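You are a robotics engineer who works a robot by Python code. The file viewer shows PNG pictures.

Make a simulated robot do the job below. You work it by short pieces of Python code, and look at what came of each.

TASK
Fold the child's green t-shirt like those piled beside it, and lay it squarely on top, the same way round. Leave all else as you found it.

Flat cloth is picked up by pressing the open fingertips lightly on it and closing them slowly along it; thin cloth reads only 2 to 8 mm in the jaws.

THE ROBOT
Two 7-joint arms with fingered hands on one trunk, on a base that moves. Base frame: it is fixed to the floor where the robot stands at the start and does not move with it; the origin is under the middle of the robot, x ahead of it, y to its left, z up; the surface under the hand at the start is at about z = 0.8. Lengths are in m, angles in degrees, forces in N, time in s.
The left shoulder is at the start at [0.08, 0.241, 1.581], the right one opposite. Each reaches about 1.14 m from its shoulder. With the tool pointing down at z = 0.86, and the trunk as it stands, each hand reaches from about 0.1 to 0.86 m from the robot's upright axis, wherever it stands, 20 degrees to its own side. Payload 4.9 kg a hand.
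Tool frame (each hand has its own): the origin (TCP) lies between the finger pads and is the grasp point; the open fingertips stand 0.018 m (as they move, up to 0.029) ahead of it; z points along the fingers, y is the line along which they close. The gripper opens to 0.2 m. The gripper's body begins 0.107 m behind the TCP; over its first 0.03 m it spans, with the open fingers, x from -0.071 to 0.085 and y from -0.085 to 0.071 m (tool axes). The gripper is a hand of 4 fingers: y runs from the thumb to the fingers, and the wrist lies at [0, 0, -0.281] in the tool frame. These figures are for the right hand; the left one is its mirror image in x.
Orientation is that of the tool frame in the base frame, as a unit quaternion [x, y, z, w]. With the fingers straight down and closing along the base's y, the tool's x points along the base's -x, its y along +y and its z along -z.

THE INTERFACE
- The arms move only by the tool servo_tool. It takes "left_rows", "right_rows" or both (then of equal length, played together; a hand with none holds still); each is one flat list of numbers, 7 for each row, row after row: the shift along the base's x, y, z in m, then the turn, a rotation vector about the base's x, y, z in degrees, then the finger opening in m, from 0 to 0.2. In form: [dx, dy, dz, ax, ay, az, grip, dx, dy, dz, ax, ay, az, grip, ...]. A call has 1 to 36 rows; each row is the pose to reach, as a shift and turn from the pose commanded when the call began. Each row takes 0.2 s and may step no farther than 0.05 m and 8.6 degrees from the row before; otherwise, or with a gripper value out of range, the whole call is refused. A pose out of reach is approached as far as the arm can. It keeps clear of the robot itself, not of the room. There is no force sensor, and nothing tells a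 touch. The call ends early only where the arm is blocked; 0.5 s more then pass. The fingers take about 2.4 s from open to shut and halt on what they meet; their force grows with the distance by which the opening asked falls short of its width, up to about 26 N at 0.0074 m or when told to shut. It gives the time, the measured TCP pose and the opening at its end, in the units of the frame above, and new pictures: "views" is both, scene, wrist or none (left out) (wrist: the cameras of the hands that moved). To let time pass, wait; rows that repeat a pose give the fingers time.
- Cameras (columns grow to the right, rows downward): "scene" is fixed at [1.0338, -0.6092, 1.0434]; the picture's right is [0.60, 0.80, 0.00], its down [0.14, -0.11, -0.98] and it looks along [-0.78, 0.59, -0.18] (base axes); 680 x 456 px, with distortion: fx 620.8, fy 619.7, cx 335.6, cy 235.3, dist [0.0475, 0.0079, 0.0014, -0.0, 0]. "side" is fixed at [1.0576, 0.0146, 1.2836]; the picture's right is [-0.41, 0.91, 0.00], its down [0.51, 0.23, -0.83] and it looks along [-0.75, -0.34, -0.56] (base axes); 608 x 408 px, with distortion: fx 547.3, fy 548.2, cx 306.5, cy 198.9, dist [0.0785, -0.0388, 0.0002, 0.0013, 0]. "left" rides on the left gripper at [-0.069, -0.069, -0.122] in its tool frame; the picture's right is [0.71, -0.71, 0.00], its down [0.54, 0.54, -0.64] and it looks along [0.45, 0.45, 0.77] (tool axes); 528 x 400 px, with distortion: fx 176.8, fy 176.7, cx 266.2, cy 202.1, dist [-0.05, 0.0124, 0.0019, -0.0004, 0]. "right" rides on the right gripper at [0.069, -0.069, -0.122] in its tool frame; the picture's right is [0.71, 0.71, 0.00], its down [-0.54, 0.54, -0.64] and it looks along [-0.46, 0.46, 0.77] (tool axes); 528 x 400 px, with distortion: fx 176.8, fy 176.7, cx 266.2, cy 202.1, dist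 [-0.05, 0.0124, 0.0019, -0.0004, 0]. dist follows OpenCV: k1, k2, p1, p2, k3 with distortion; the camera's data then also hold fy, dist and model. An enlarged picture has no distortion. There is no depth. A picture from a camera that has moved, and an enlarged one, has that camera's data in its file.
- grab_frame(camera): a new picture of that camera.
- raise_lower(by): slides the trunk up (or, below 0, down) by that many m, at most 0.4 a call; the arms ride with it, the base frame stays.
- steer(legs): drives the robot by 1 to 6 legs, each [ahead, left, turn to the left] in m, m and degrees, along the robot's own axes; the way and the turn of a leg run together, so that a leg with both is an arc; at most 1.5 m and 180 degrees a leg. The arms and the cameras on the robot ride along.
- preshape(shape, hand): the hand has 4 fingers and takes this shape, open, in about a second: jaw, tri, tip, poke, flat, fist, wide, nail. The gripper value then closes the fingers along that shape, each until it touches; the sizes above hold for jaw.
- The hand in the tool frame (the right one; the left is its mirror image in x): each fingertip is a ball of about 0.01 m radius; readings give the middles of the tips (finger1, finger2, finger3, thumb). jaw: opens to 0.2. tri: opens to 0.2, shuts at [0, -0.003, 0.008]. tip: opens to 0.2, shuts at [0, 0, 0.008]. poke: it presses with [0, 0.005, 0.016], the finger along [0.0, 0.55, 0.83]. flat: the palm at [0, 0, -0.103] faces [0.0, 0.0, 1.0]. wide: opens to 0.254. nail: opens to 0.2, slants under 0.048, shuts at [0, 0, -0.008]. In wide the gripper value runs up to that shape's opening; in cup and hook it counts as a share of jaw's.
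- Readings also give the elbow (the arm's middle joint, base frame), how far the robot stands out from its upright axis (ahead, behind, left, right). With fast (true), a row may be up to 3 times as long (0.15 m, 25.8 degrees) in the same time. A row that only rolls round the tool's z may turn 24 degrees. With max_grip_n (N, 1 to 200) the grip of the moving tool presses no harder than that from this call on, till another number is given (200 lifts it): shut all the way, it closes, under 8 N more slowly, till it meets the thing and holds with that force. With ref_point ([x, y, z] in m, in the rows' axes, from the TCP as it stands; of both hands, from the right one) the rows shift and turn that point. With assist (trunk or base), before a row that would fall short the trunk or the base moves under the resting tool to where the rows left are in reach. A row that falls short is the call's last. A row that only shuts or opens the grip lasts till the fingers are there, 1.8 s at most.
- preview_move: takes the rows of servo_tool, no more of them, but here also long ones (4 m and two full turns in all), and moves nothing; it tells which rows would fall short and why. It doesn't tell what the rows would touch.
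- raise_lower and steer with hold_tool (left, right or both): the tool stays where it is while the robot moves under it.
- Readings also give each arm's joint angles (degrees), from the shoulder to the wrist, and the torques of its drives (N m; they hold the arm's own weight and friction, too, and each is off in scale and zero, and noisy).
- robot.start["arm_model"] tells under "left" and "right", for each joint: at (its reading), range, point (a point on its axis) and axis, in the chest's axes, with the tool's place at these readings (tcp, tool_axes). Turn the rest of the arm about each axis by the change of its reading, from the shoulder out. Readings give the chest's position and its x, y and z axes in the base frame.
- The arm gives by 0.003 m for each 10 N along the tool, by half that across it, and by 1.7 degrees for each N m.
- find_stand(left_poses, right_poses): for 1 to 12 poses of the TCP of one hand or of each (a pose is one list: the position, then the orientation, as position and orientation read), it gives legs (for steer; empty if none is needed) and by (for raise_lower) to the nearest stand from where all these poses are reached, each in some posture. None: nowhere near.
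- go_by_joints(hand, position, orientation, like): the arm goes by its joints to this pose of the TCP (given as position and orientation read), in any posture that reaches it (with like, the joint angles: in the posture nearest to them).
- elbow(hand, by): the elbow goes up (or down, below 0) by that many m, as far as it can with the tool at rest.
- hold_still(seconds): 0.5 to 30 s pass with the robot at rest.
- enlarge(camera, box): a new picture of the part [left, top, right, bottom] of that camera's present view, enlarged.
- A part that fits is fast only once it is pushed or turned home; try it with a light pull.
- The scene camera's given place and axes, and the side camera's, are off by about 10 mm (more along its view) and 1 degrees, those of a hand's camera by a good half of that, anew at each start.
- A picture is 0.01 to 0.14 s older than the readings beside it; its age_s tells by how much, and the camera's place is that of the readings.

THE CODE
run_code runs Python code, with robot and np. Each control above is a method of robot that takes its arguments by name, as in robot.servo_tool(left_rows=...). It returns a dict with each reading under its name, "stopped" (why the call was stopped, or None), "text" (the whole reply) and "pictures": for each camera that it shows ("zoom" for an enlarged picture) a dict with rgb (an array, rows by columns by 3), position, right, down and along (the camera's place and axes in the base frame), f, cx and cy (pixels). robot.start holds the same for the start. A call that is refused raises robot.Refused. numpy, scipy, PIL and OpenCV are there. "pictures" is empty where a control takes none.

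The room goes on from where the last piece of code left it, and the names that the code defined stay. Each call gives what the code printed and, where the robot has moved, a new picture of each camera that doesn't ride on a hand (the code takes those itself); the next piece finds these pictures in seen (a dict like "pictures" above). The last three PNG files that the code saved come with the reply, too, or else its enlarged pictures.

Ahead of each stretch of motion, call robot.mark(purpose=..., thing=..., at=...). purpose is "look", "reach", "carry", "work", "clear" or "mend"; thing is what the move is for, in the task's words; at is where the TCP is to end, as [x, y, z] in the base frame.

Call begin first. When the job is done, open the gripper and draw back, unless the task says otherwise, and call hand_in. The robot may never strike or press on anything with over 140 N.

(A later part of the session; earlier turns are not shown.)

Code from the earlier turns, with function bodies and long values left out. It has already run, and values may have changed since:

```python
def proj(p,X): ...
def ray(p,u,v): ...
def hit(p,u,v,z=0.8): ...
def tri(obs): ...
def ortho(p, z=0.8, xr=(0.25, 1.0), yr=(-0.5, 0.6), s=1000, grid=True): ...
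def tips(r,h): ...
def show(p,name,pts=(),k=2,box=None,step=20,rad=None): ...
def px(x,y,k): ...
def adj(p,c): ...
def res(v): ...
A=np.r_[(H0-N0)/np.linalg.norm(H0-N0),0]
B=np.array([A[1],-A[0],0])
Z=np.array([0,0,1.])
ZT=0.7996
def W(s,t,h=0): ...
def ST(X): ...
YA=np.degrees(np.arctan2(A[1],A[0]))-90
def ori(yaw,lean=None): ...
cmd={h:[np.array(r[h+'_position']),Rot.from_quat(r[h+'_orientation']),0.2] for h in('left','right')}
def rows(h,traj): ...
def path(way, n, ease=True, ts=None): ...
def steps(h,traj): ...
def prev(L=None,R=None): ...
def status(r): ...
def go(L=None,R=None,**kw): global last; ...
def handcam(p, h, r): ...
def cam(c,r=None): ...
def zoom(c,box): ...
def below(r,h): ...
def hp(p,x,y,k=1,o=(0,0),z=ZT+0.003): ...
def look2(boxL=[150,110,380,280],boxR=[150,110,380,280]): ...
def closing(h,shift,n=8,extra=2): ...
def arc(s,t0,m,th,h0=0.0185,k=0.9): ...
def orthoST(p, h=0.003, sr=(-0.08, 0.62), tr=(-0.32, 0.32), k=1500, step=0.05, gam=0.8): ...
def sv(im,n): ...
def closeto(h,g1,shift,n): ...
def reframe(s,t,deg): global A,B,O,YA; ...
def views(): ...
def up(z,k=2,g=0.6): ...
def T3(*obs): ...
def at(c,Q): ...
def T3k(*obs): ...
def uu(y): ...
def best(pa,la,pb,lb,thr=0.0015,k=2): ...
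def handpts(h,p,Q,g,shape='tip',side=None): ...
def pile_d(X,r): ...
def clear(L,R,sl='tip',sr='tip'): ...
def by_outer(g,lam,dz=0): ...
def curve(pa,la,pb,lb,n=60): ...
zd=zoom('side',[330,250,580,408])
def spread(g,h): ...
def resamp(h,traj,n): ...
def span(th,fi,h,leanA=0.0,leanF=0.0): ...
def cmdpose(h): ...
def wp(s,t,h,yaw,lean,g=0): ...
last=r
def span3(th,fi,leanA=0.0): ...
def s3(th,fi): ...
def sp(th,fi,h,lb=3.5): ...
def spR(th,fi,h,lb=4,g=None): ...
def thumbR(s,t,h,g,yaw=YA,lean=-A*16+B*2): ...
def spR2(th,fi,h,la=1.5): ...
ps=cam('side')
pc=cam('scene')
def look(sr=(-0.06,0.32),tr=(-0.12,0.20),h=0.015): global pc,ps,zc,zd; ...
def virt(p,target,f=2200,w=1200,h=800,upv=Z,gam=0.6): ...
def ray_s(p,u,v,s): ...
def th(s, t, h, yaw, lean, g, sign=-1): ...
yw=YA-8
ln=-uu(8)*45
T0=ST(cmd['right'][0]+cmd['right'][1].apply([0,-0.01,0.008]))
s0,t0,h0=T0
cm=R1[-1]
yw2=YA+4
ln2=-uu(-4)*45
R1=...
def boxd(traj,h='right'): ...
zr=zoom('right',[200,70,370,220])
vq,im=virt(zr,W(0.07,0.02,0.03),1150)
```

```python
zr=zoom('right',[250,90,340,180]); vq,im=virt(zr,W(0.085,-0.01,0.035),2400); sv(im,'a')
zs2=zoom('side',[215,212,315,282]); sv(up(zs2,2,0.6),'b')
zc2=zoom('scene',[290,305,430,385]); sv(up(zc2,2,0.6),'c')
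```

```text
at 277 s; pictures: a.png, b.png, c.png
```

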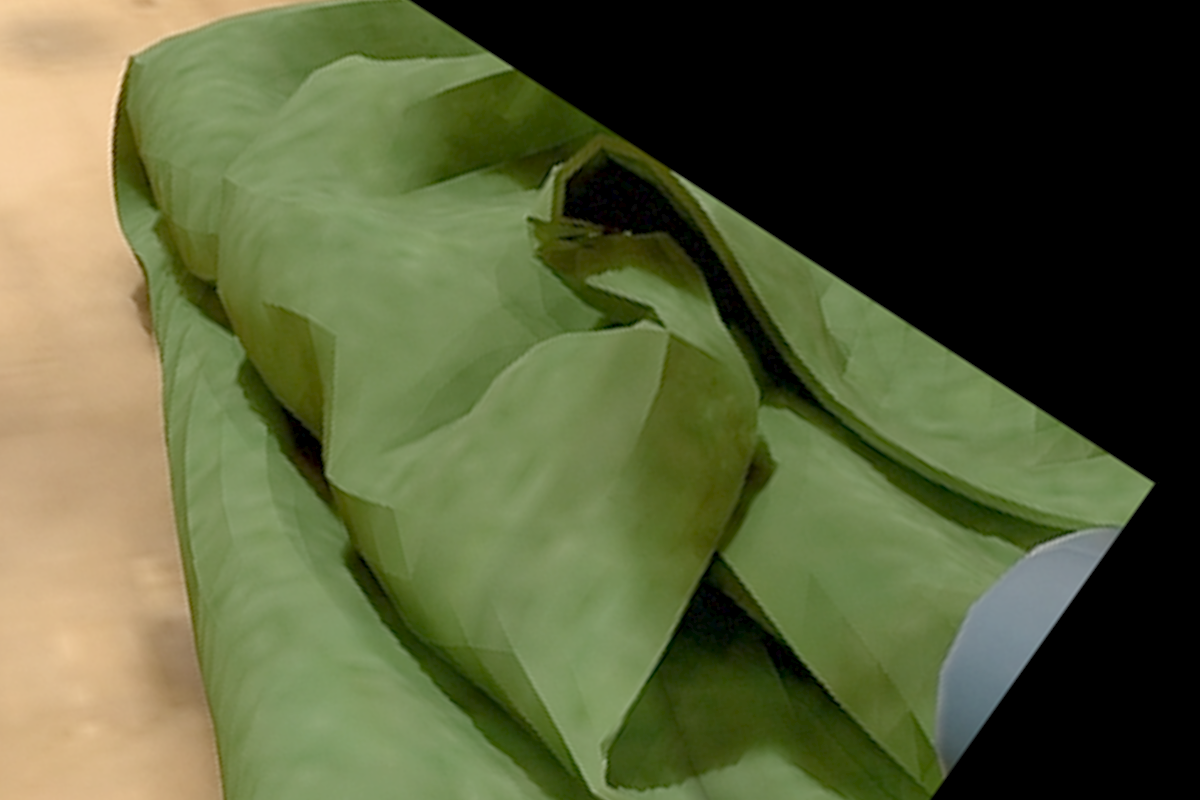

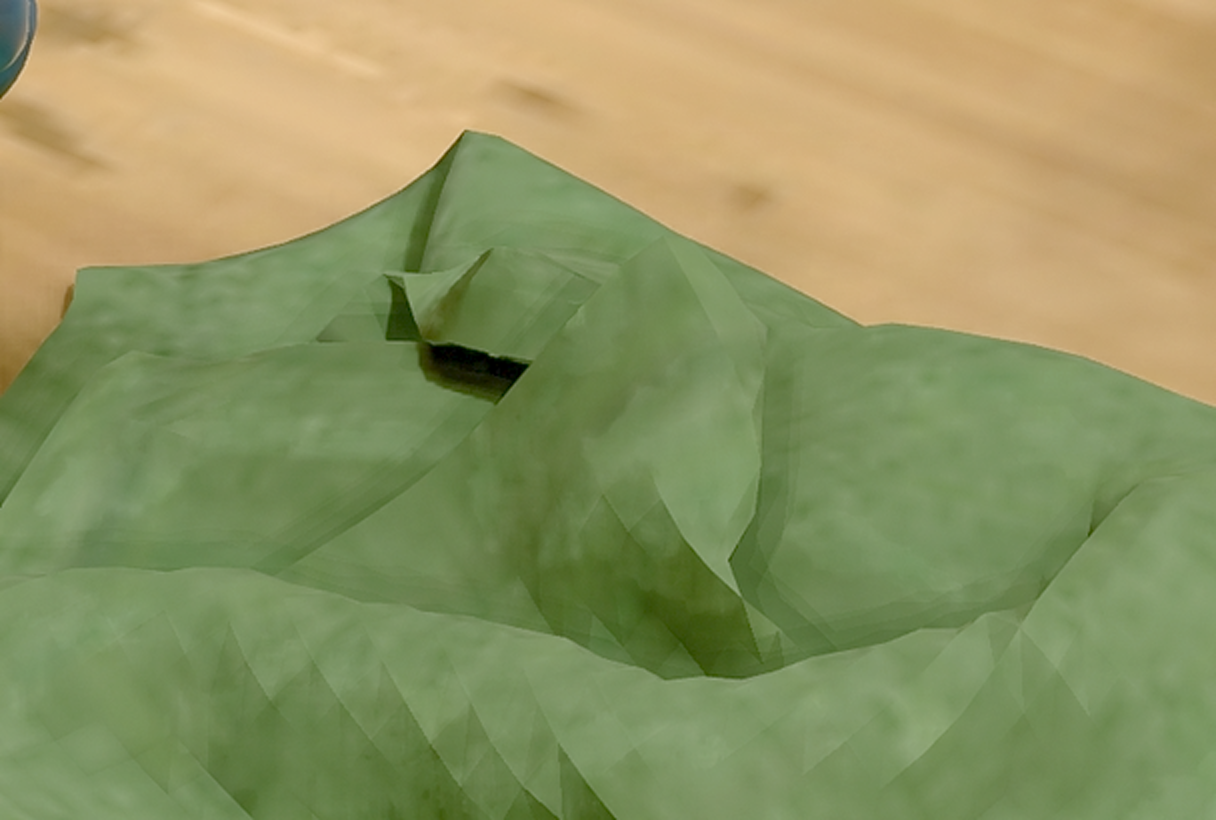

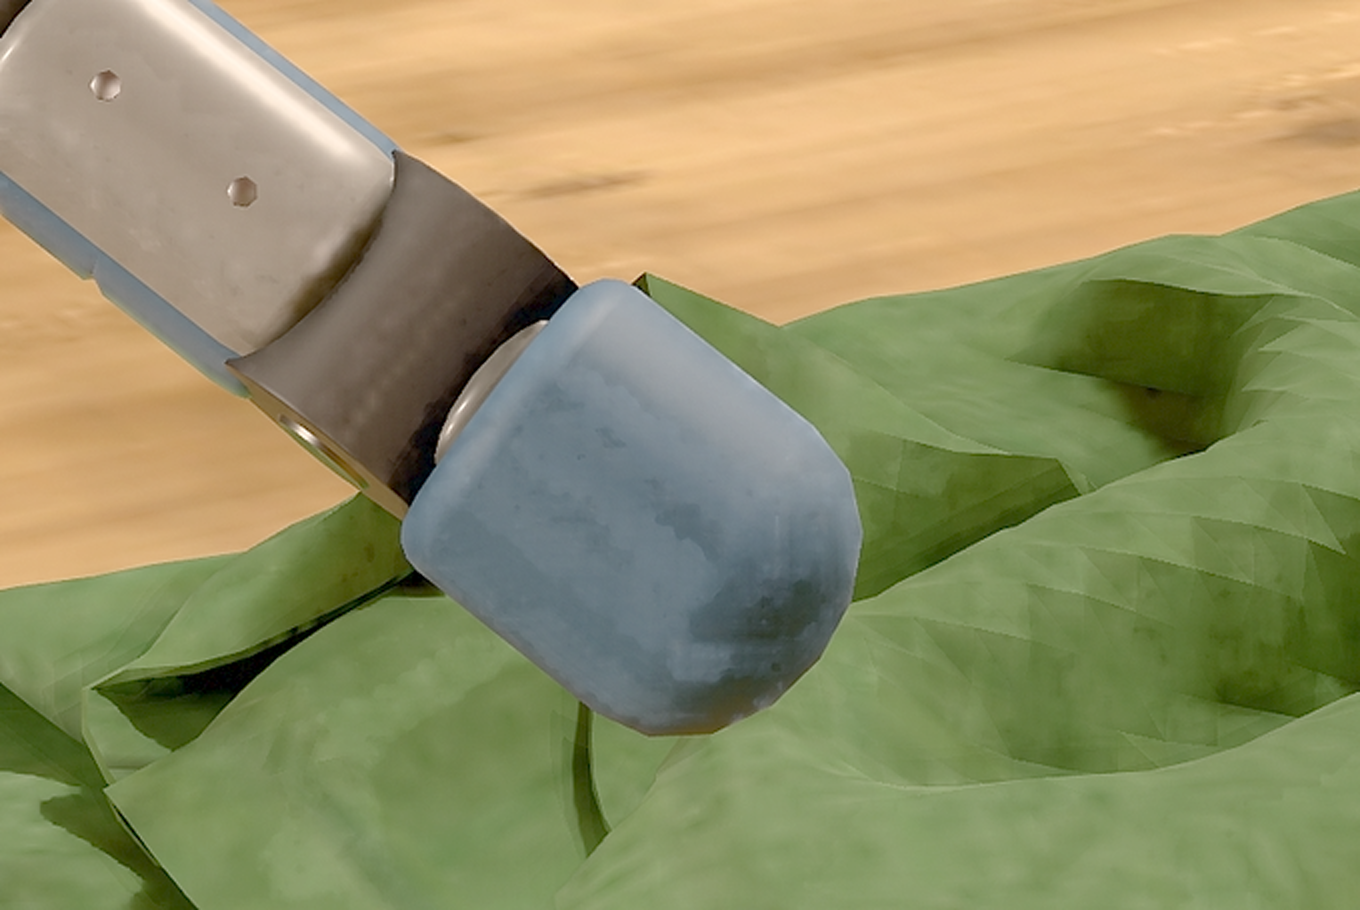

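```python
for nm,o in dict(peak=((vq,603,137,1),(zs2,665,238,2),(zc2,648,274,2)),corner=((vq,607,775,1),(zs2,385,273,2),(zc2,92,688,2)),b2=((vq,665,327,1),(zs2,490,250,2)),ridge=((zs2,730,565,2),(zc2,1060,460,2)),bump=((vq,350,57,1),(zc2,1180,236,2))).items():
    print(nm,T3k(*o))
```

```text
peak (array([ 0.0999, -0.0064,  0.0554]), [0.0009, 0.0011, 0.001])
corner (array([ 0.0464, -0.0205,  0.0174]), [0.0015, 0.0011, 0.0017])
b2 (array([ 0.0778, -0.0055,  0.0441]), [0.0006, 0.0006])
ridge (array([0.1298, 0.02  , 0.041 ]), [0.0011, 0.0011])
bump (array([ 0.1693, -0.018 ,  0.0465]), [0.0009, 0.0009])
at 277 s; pictures: none, as the robot has not moved
```

```python
yw3=YA+42; ln3=-uu(48)*10
w=[cmd['right'],wp(0.075,0.0,0.092,YA+25,-uu(15)*22,0.05),wp(0.105,0.001,0.072,yw3,ln3,0.042),wp(0.108,0.002,0.044,yw3,ln3,0.042)]
R1=path(w,11)
R2=[wp(0.108,0.002,0.044,yw3,ln3,g) for g in (0.03,0.018,0.006,0.0)]
R3=path([R2[-1],wp(0.085,-0.012,0.058,yw3,ln3,0),wp(0.052,-0.028,0.048,yw3,ln3,0)],7)
print(steps('right',R1+R2+R3)); o=clear(None,R1+R2+R3); prev(None,R1+R2+R3)
```

```text
(np.float64(0.0235), np.float64(7.1))
hands [493, 484, 473, 463, 451, 438, 426, 412, 396, 388, 394, 394, 394, 394, 406, 409, 413, 419, 427, 436, 444, 451]
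pile [121, 121, 121, 121, 121, 121, 121, 121, 121, 121, 121, 121, 121, 121, 121, 121, 121, 121, 121, 121, 121, 121]
lowL [171, 171, 171, 171, 171, 171, 171, 171, 171, 171, 171, 171, 171, 171, 171, 171, 171, 171, 171, 171, 171, 171]
lowR [41, 48, 54, 59, 64, 62, 62, 60, 57, 49, 25, 25, 25, 25, 13, 18, 24, 27, 27, 25, 21, 17]
every row is in reach
right fingertips at the last pose, as now bent (base frame): [[0.424, -0.367, 0.839], [0.53, -0.257, 0.844], [0.67, -0.219, 0.89], [0.57, -0.324, 0.844]]
at 277 s; pictures: scene, side
```

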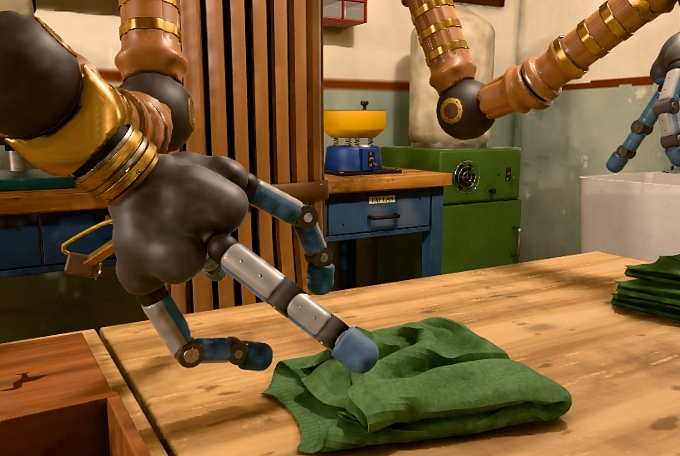

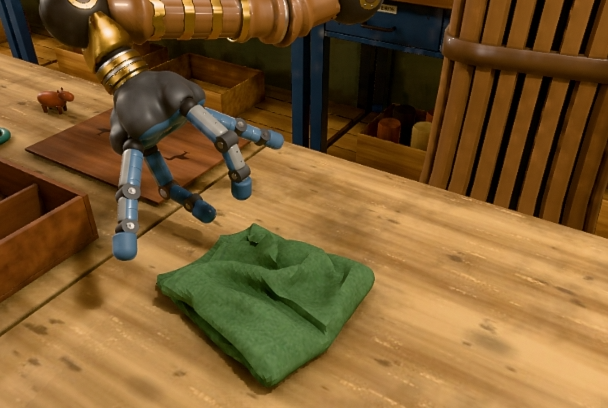

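```python
robot.mark(purpose='reach',thing="green t-shirt (crumple at the hem's near corner)",at=[float(x) for x in R1[-1][0]])
go(None,R1+R2)
look()
zr=zoom('right',[180,100,350,250]); sv(up(zr,2,0.6),'b')
```

```text
t 281.5 stopped None
left [0.6555 0.2883 1.0025] st [ 0.6412 -0.0341  0.2029] err [-2.1  0.5 -4.8] ang 0.3 gap 0.0901
  tips [[-0.1445, 0.0003, -0.0112], [0.0002, 0.0544, 0.008], [0.1459, 0.0, -0.0138], [0.0008, -0.0546, 0.0079]] tipz [0.1793 0.2029 0.2509 0.1878]
  q [17.6, 15.9, -8.0, 109.4, 16.0, -113.8, -102.6] tq [-1.33, 22.12, 0.27, 9.55, 0.36, -0.3, 0.03] elb [0.239, 0.2827, 1.0745]
right [ 0.5877 -0.2405  0.8491] st [ 0.1091 -0.0009  0.0495] err [-1.4  2.3 -2.4] ang 0.2 gap 0.0137
  tips [[0.1184, 0.0, 0.0055], [0.0003, 0.0065, 0.0018], [-0.1247, 0.0001, 0.0032], [0.0001, -0.0111, 0.0049]] tipz [0.0236 0.0477 0.0679 0.0447]
  q [6.6, 1.8, -3.7, 105.3, 5.6, -98.4, -122.8] tq [-0.63, 18.01, 1.72, 16.88, 0.2, 0.21, -0.11] elb [0.1369, -0.2452, 1.0461]
at 282 s; pictures: scene, side, a.png, b.png
```

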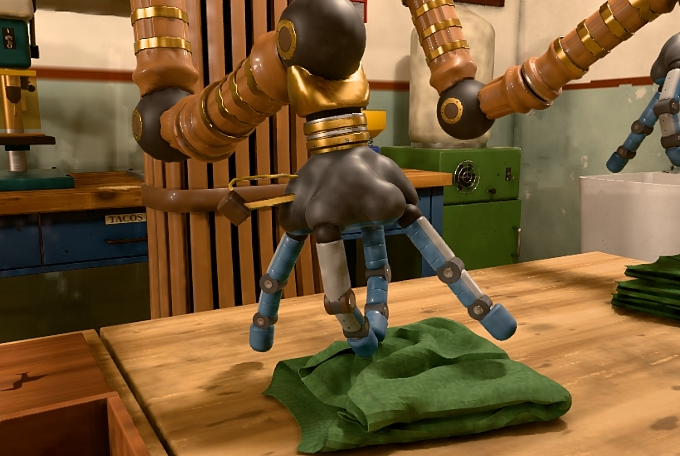

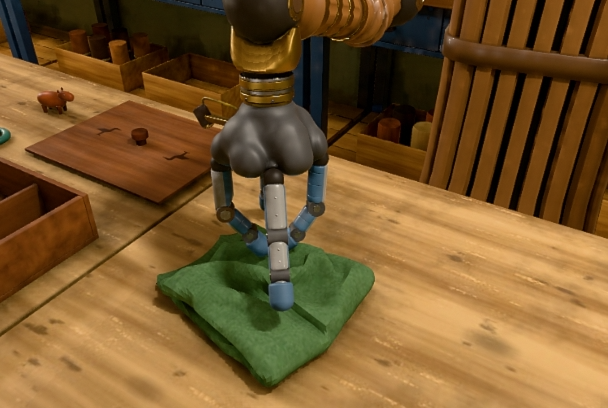

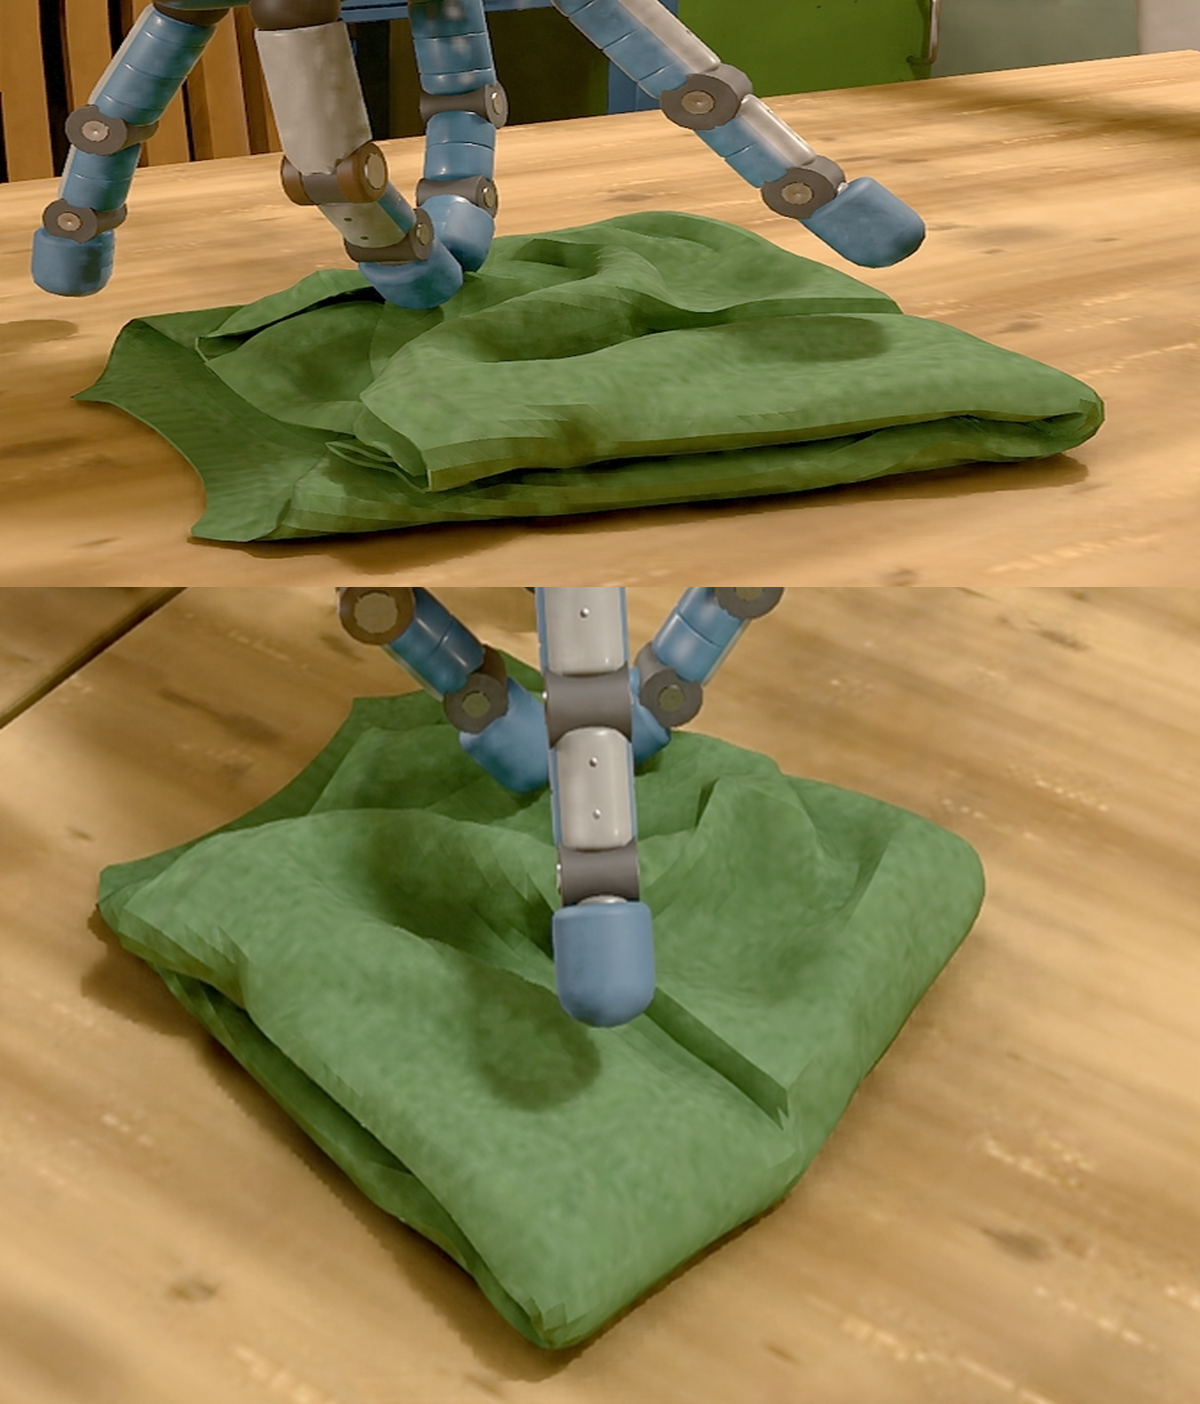

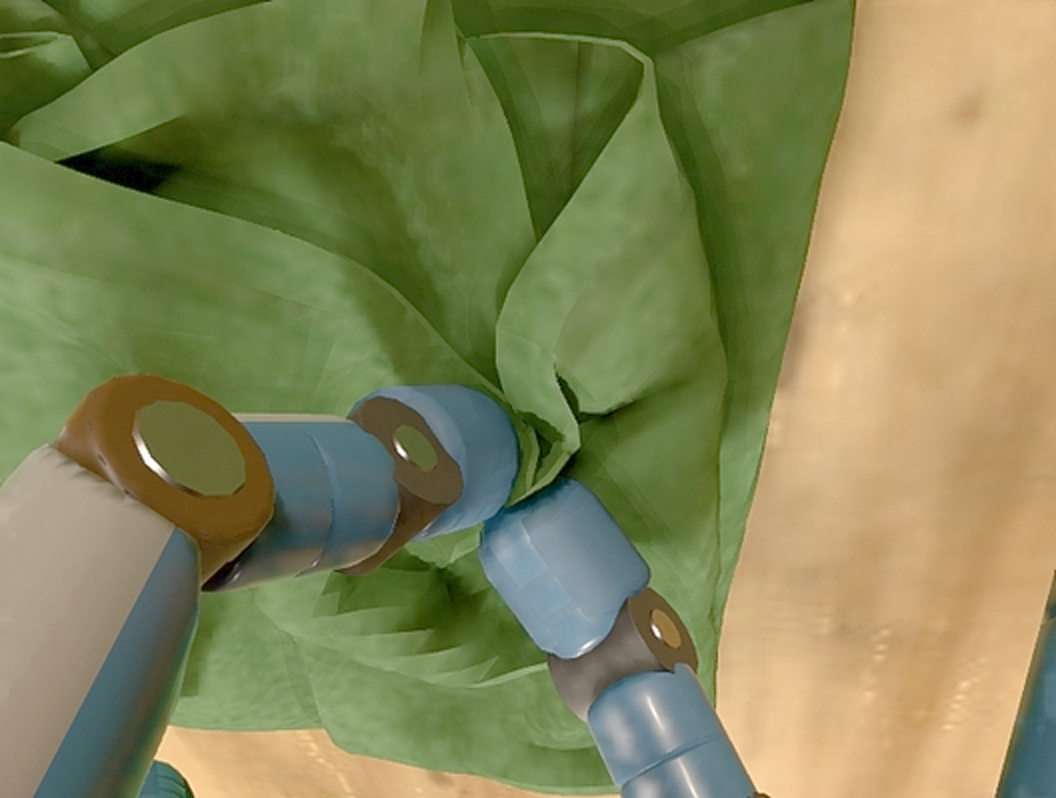

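```python
robot.mark(purpose='work',thing="green t-shirt (draw the hem's near corner to the shoulder)",at=[float(x) for x in R3[-1][0]])
go(None,R3)
look()
zr=zoom('right',[180,100,350,250]); sv(up(zr,2,0.6),'b')
sv(orthoST(zd,0.025,(-0.06,0.32),(-0.12,0.20),2400),'c')
```

```text
t 283.4 stopped None
left [0.6554 0.2882 1.0026] st [ 0.6411 -0.0342  0.203 ] err [-2.2  0.4 -4.7] ang 0.3 gap 0.0901
  tips [[-0.1445, 0.0003, -0.0112], [0.0002, 0.0544, 0.008], [0.1459, 0.0, -0.0138], [0.0008, -0.0546, 0.0079]] tipz [0.1794 0.203  0.251  0.1879]
  q [17.6, 15.9, -8.0, 109.3, 16.0, -113.8, -102.6] tq [-1.39, 22.64, 0.39, 9.38, 0.39, -0.25, 0.06] elb [0.239, 0.2827, 1.0745]
right [ 0.5486 -0.2941  0.8506] st [ 0.0491 -0.0292  0.051 ] err [-0.5 -1.9 -4.9] ang 0.2 gap 0.0144
  tips [[0.116, 0.0001, 0.006], [0.0003, 0.0065, 0.0018], [-0.1262, 0.0001, 0.0024], [0.0001, -0.0111, 0.0049]] tipz [0.0248 0.0492 0.0707 0.0462]
  q [10.3, -2.3, 0.1, 110.1, 6.7, -99.8, -130.0] tq [-0.42, 16.24, 1.59, 16.41, 0.1, 0.22, -0.06] elb [0.1044, -0.2427, 1.0436]
at 284 s; pictures: scene, side, a.png, b.png, c.png
```

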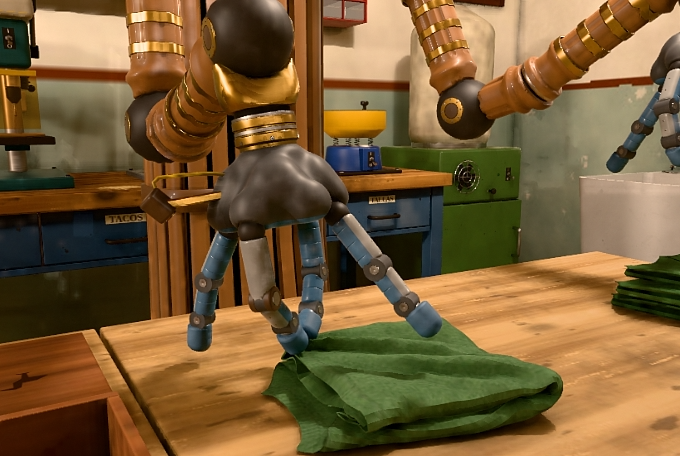

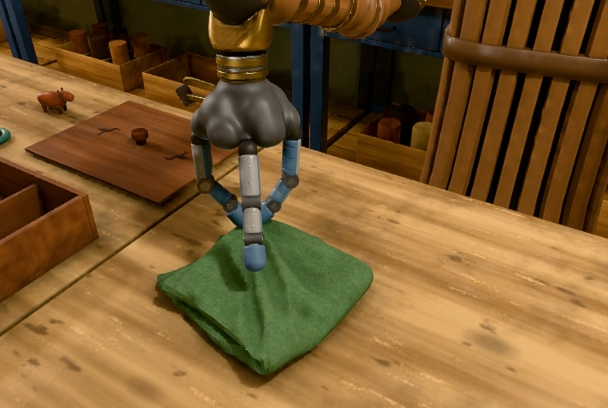

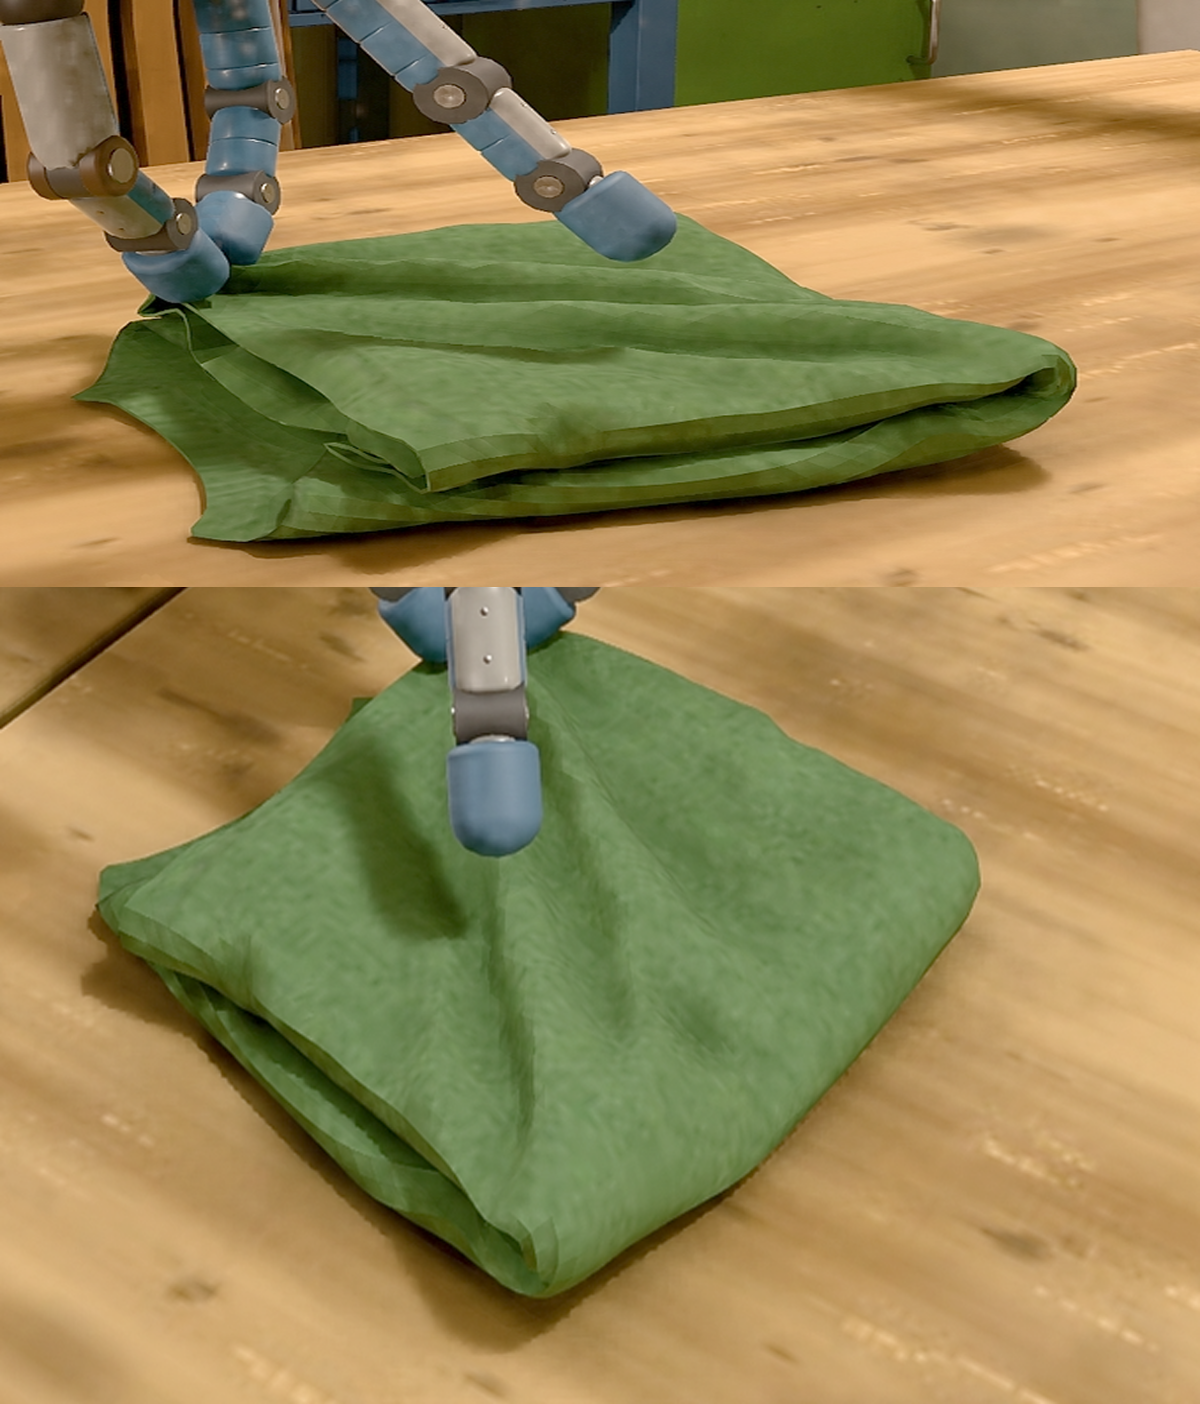

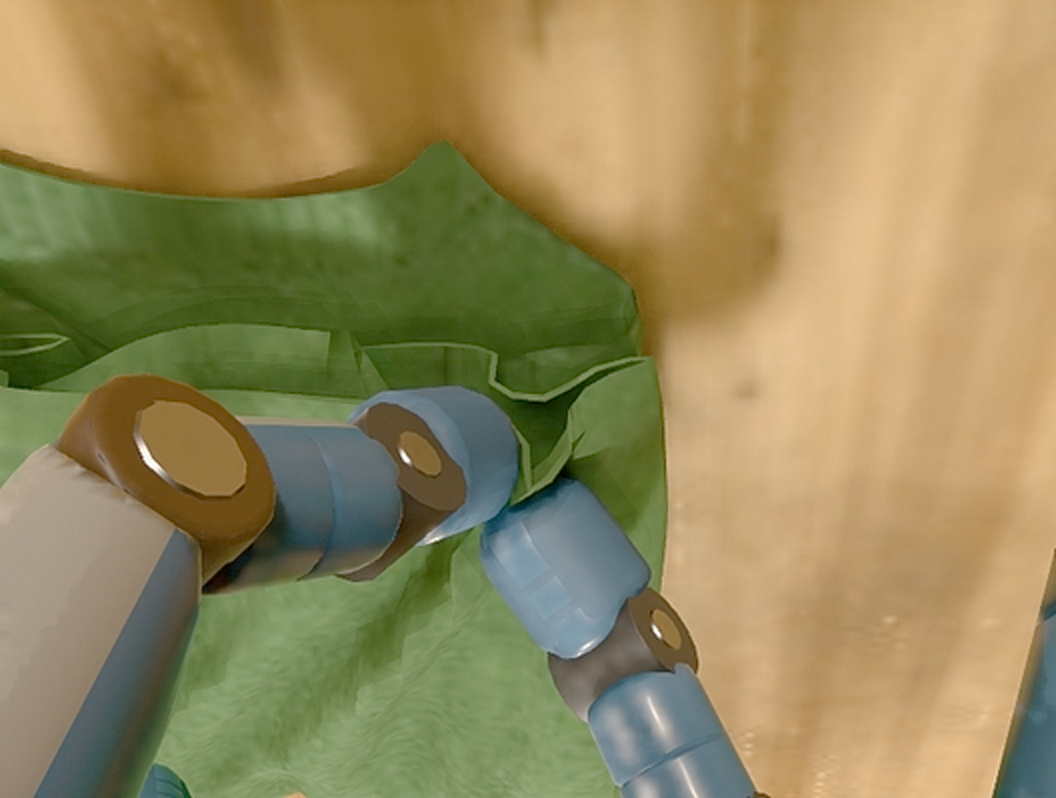

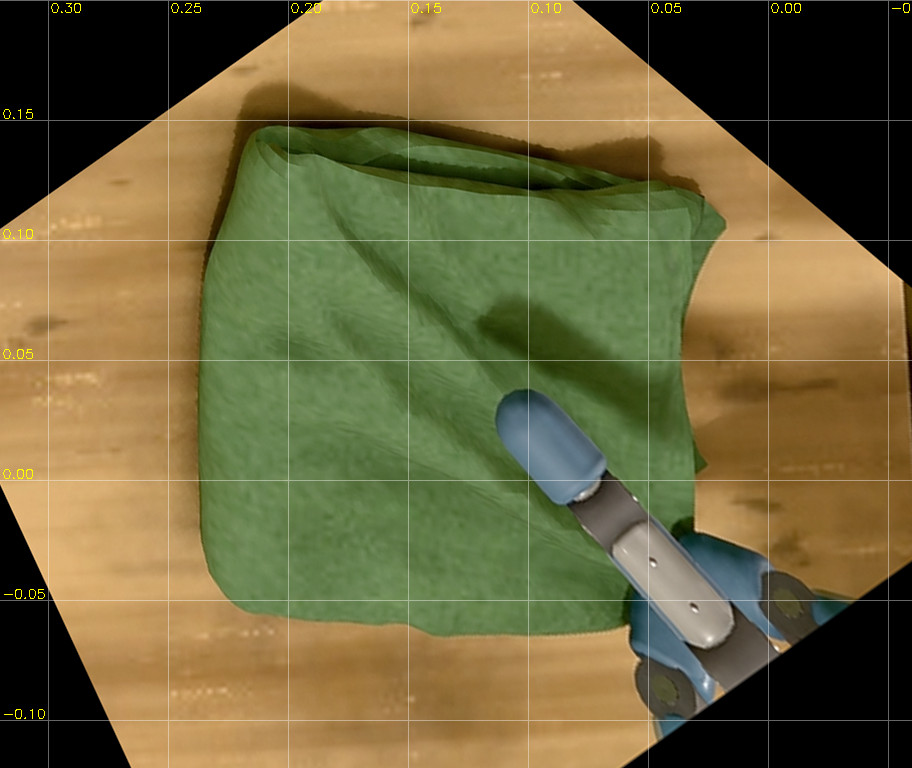

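```python
def vis(h,pose,X,shape='tip'):
    p,Q,g=pose; sx=-1 if h=='left' else 1
    c=p+Q.apply([sx*0.069,-0.069,-0.122])
    al=Q.apply([-sx*0.455,0.455,0.77]); r=Q.apply([0.707,0.707*sx,0]); d=np.cross(al,r)
    P,rad=handpts(h,p,Q,g,shape); keep=np.linalg.norm(P-c,axis=1)>rad+0.004; P=P[keep]; rad=rad[keep]
    out=[]
    for x in X:
        v=x-c; v/=np.linalg.norm(v); tt=np.maximum((P-c)@v,0); dd=np.linalg.norm(P-c-tt[:,None]*v,axis=1)-rad
        u_=266+177*(v@r)/(v@al); v_=202+177*(v@d)/(v@al)
        out.append((int(u_),int(v_),int(1000*dd.min())))
    return out
TG=[np.array(x) for x in ([0.54,0.27,0.81],[0.82,0.27,0.83],[0.58,0.27,1.0],[0.58,0.27,1.08],[0.75,0.27,0.95],W(0.23,0.045,0.02),W(0.02,0.045,0.02))]
for yw_,ln_,s_,t_,h_,g_ in [(YA-3,-A*45,0.0,0.0,0.12,0.09),(YA-10,-A*42-B*10,-0.02,0.0,0.13,0.1),(YA-25,-A*42-B*10,-0.02,0.0,0.13,0.1),(YA+15,-A*42-B*10,-0.02,0.0,0.13,0.1),(YA+35,-A*42-B*10,-0.02,0.0,0.13,0.1),(YA+35,-A*42-B*20,-0.02,-0.05,0.13,0.1)]:
    ps_=wp(s_,t_,h_,yw_,ln_,g_); print(round(yw_-YA),vis('right',ps_,TG))
```

```text
-3 [(365, 135, 20), (312, 187, 23), (391, 185, 4), (407, 204, -2), (341, 200, 16), (282, 164, 32), (209, 149, -12)]
-10 [(400, 118, 11), (336, 173, 21), (425, 174, -4), (443, 196, -8), (366, 188, 10), (302, 151, 34), (228, 139, 1)]
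-25 [(421, 74, 10), (358, 154, 18), (467, 129, -9), (497, 149, -9), (397, 162, 5), (311, 140, 35), (230, 149, 0)]
15 [(361, 167, 16), (297, 192, 21), (363, 218, 7), (368, 239, 2), (317, 214, 2), (284, 162, 32), (232, 123, 10)]
35 [(327, 191, 21), (266, 197, 24), (317, 235, -8), (317, 255, -11), (279, 222, 13), (269, 166, 31), (240, 112, 20)]
35 [(329, 194, 20), (269, 191, 26), (312, 237, -11), (308, 256, -3), (277, 218, 16), (263, 161, 27), (221, 106, 16)]
at 284 s; pictures: none, as the robot has not moved
```

```python
p,Q,g=cmd['right']
Rr=[(p-Z*0.002+A*0.002,Q,0.012),(p-Z*0.002+A*0.003,Q,0.026),(p+Z*0.004+A*0.003,Q,0.038)]
parkR=wp(-0.02,0.0,0.13,YA+8,-A*46-B*14,0.12)
Rr+=path([Rr[-1],wp(0.04,-0.024,0.09,YA+34,-uu(40)*18,0.06),parkR],13)
ywL=YA-4-180; lnL=uu(4)*28
preL=wp(0.245,0.046,0.095,ywL,lnL,0.07)
Ll=path([cmd['left'],wp(0.45,0.01,0.175,ywL,A*16-B*7,0.08),preL],16)
print(steps('right',Rr),steps('left',Ll)); o=clear(Ll,Rr); prev(Ll,Rr); print(vis('right',parkR,TG))
```

```text
(np.float64(0.0135), np.float64(5.2)) (np.float64(0.032), np.float64(2.2))
hands [419, 400, 376, 355, 334, 315, 298, 283, 267, 243, 222, 202, 185, 172, 162, 156]
pile [120, 118, 116, 112, 107, 101, 95, 98, 107, 116, 131, 144, 156, 164, 167, 171]
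lowL [172, 172, 172, 169, 164, 158, 152, 144, 135, 124, 113, 101, 89, 77, 68, 60]
lowR [27, 27, 33, 39, 46, 52, 55, 59, 64, 68, 72, 76, 77, 74, 71, 69]
every row is in reach
left fingertips at the last pose, as now bent (base frame): [[0.522, -0.07, 0.908], [0.646, -0.162, 0.916], [0.802, -0.144, 0.909], [0.671, -0.07, 0.865]]
right fingertips at the last pose, as now bent (base frame): [[0.455, -0.348, 0.891], [0.561, -0.366, 0.934], [0.68, -0.392, 0.969], [0.564, -0.377, 0.92]]
[(375, 144, 15), (308, 175, 30), (378, 198, 5), (384, 219, 0), (330, 197, 20), (290, 149, 34), (230, 119, 13)]
at 284 s; pictures: scene, side
```

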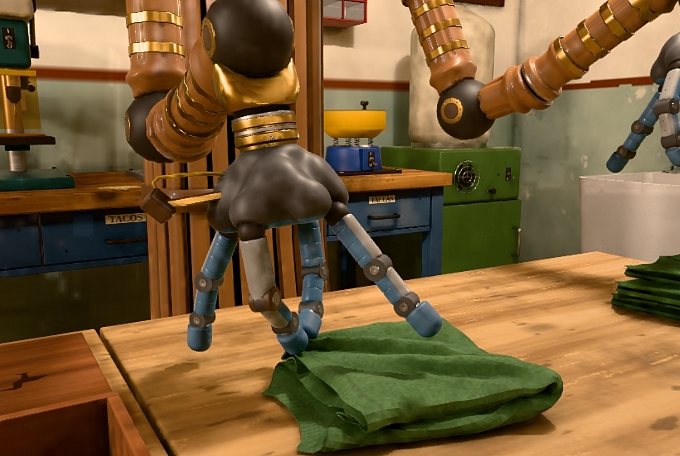

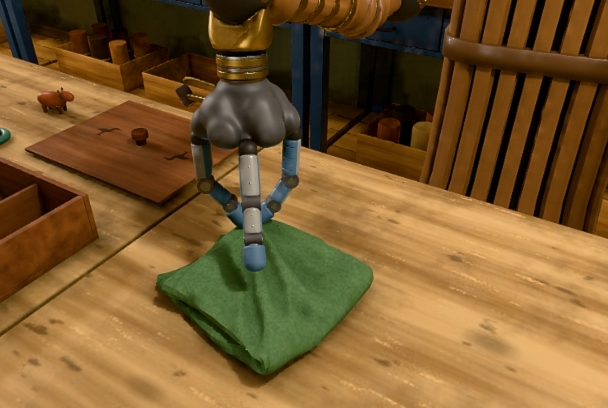

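```python
pile_top=zoom('left',[180,10,380,200]); pile_top_full=cam('left')
robot.mark(purpose='reach',thing="green t-shirt (fold edge; the right hand lets go and draws back)",at=[float(x) for x in preL[0]])
go(Ll,Rr)
look()
pl=cam('left'); sv(up(pl,2,0.7),'b')
sv(ortho(pile_top,0.853,(0.52,0.86),(0.12,0.42),2400) if True else 0,'c')
```

```text
t 287.8 stopped None
left [ 0.66   -0.1092  0.8991] st [0.2517 0.0453 0.0995] err [-0.4  3.  -2.6] ang 0.3 gap 0.0704
  tips [[-0.1467, 0.0006, -0.0138], [-0.0002, 0.0445, 0.0071], [0.1459, 0.0, -0.0138], [0.0003, -0.0449, 0.008]] tipz [0.1124 0.1141 0.1113 0.0714]
  q [-12.1, 26.9, -12.1, 74.7, 33.2, -95.5, -77.0] tq [-1.11, 28.89, 1.61, 10.3, 1.07, -0.53, 0.01] elb [0.3093, 0.1827, 1.111]
right [ 0.5603 -0.3745  0.9305] st [-0.0277 -0.0025  0.1309] err [-1.1 -1.8 -4.4] ang 0.2 gap 0.1189
  tips [[0.1441, -0.0003, -0.0119], [0.0001, 0.069, 0.0084], [-0.1462, 0.0002, -0.0134], [0.0005, -0.0686, 0.0083]] tipz [0.0936 0.1717 0.1858 0.079 ]
  q [25.1, 5.8, 15.7, 100.0, 48.7, -110.1, -111.9] tq [-0.75, 18.81, 0.91, 16.08, 1.45, 0.05, -0.1] elb [0.1543, -0.2854, 1.0512]
at 288 s; pictures: scene, side, a.png, b.png, c.png
```

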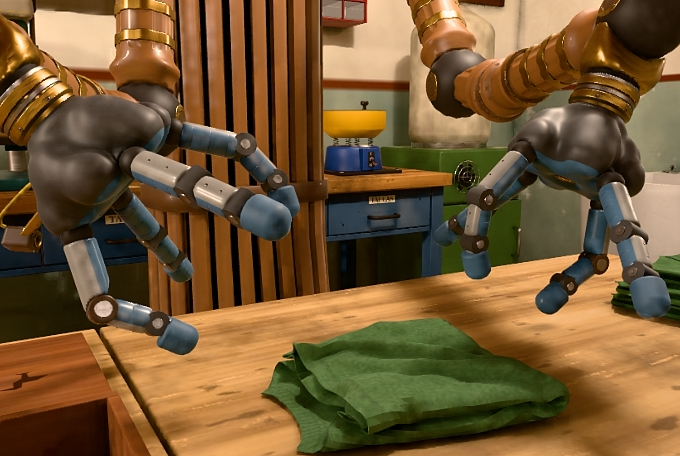

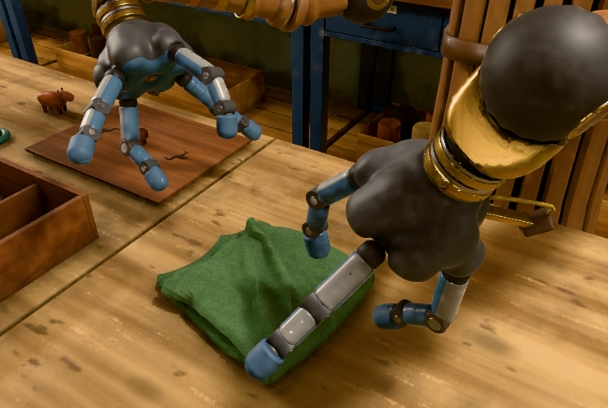

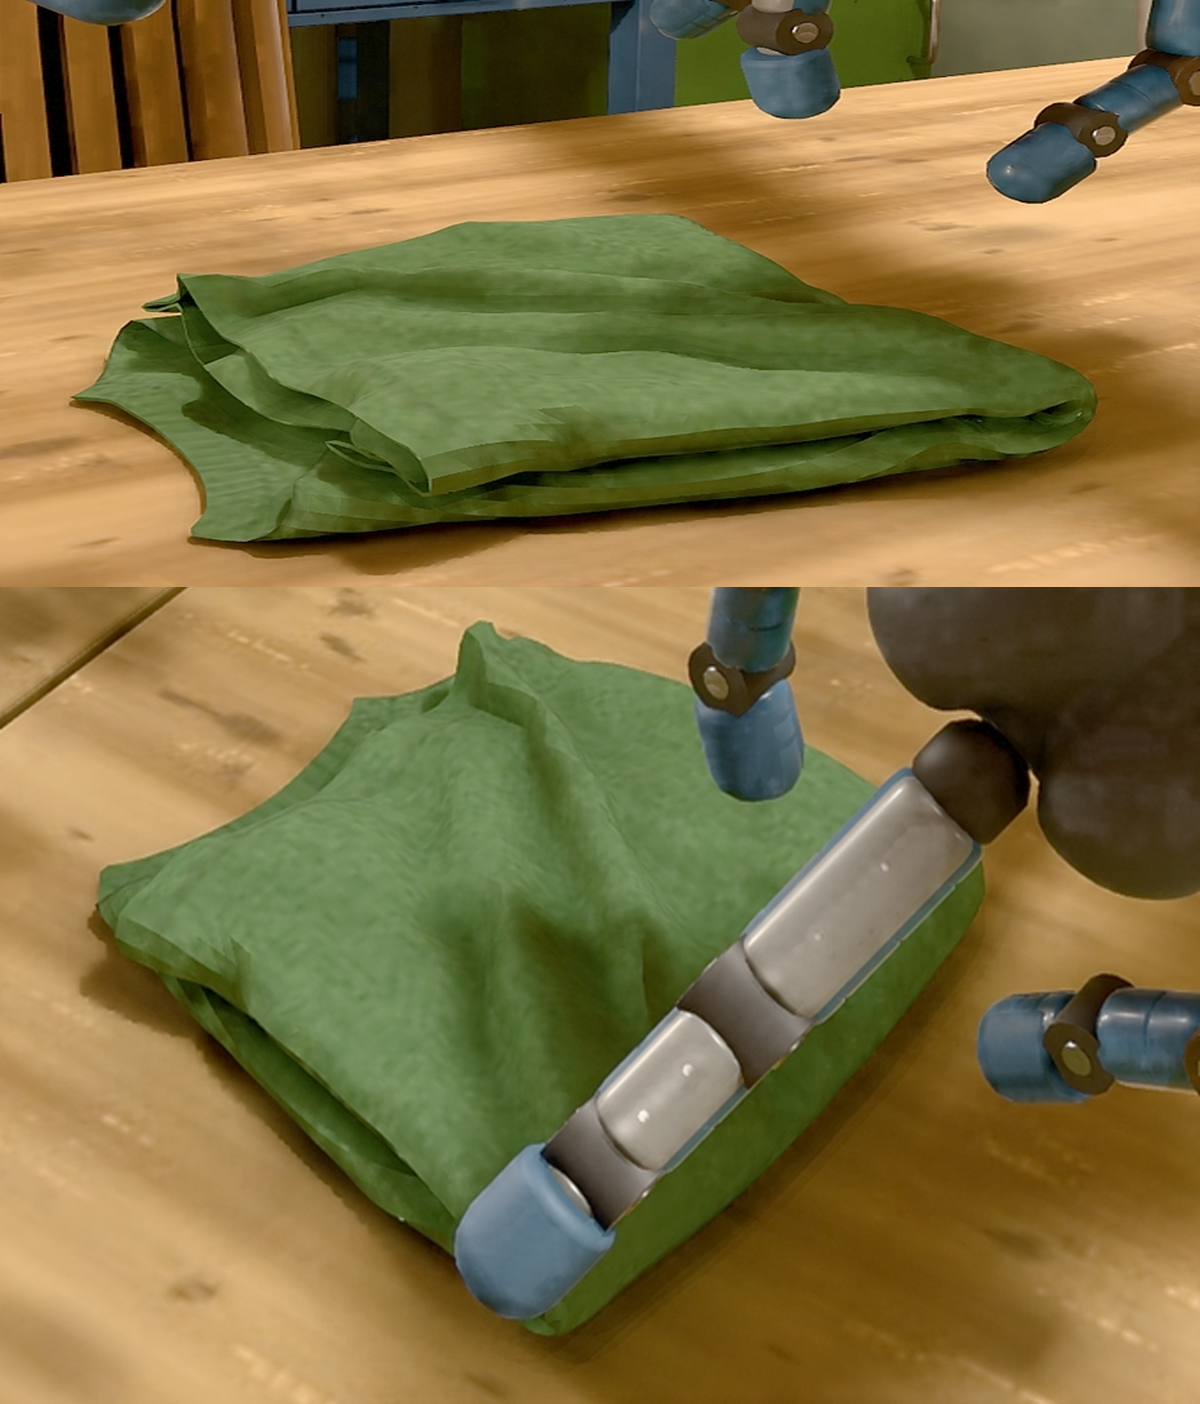

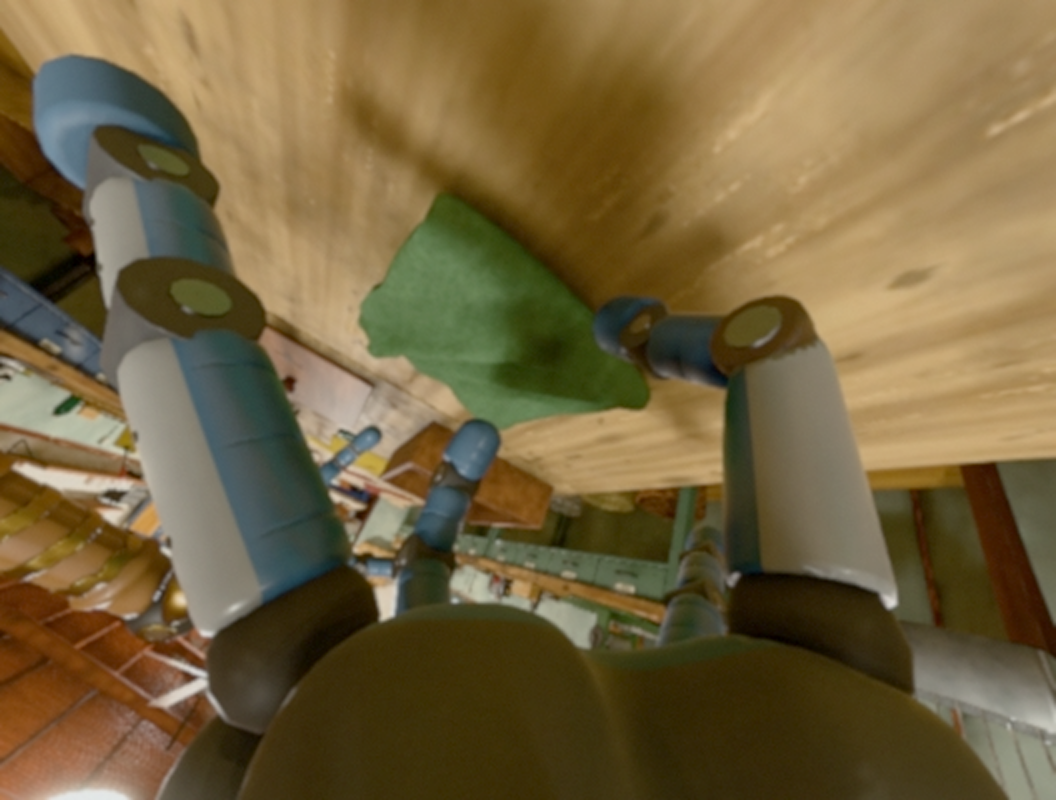

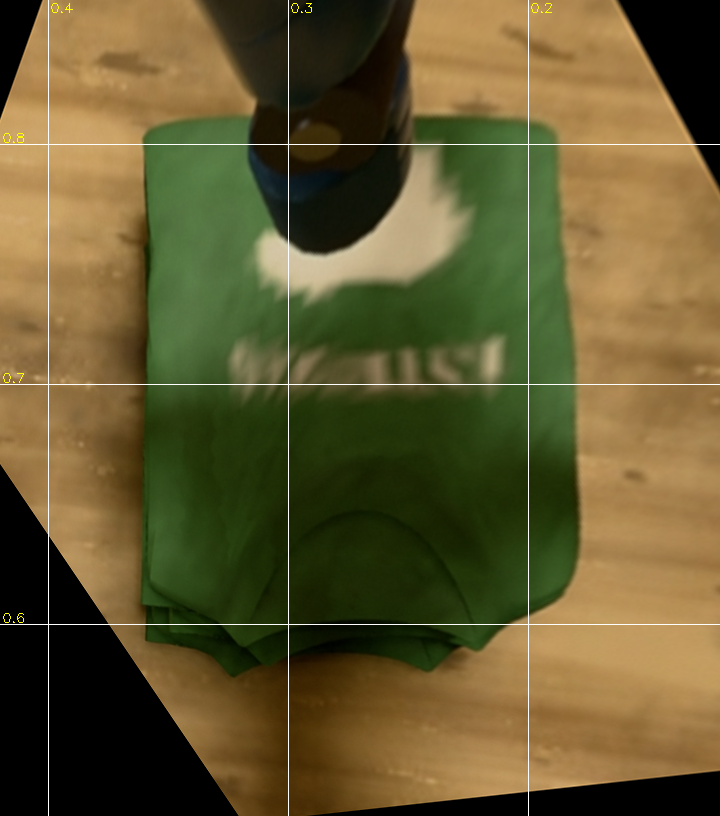

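```python
zl=zoom('left',[170,85,340,220]); vq,im=virt(zl,W(0.2,0.045,0.02),1200,gam=0.55); sv(im,'a')
o1=orthoST(zl,0.012,(-0.02,0.30),(-0.10,0.19),2200,0.025,0.6); o2=orthoST(zd,0.014,(-0.02,0.30),(-0.10,0.19),2200,0.025,0.6)
sv(np.hstack([o1,o2]),'b')
print(ST(zl['position']))
zr=zoom('right',[200,90,400,230]); vr,im=virt(zr,W(0.15,0.045,0.02),1300,gam=0.6); sv(im,'c')
```

```text
[ 0.37165473 -0.02148872  0.17379709]
at 288 s; pictures: a.png, b.png, c.png
```

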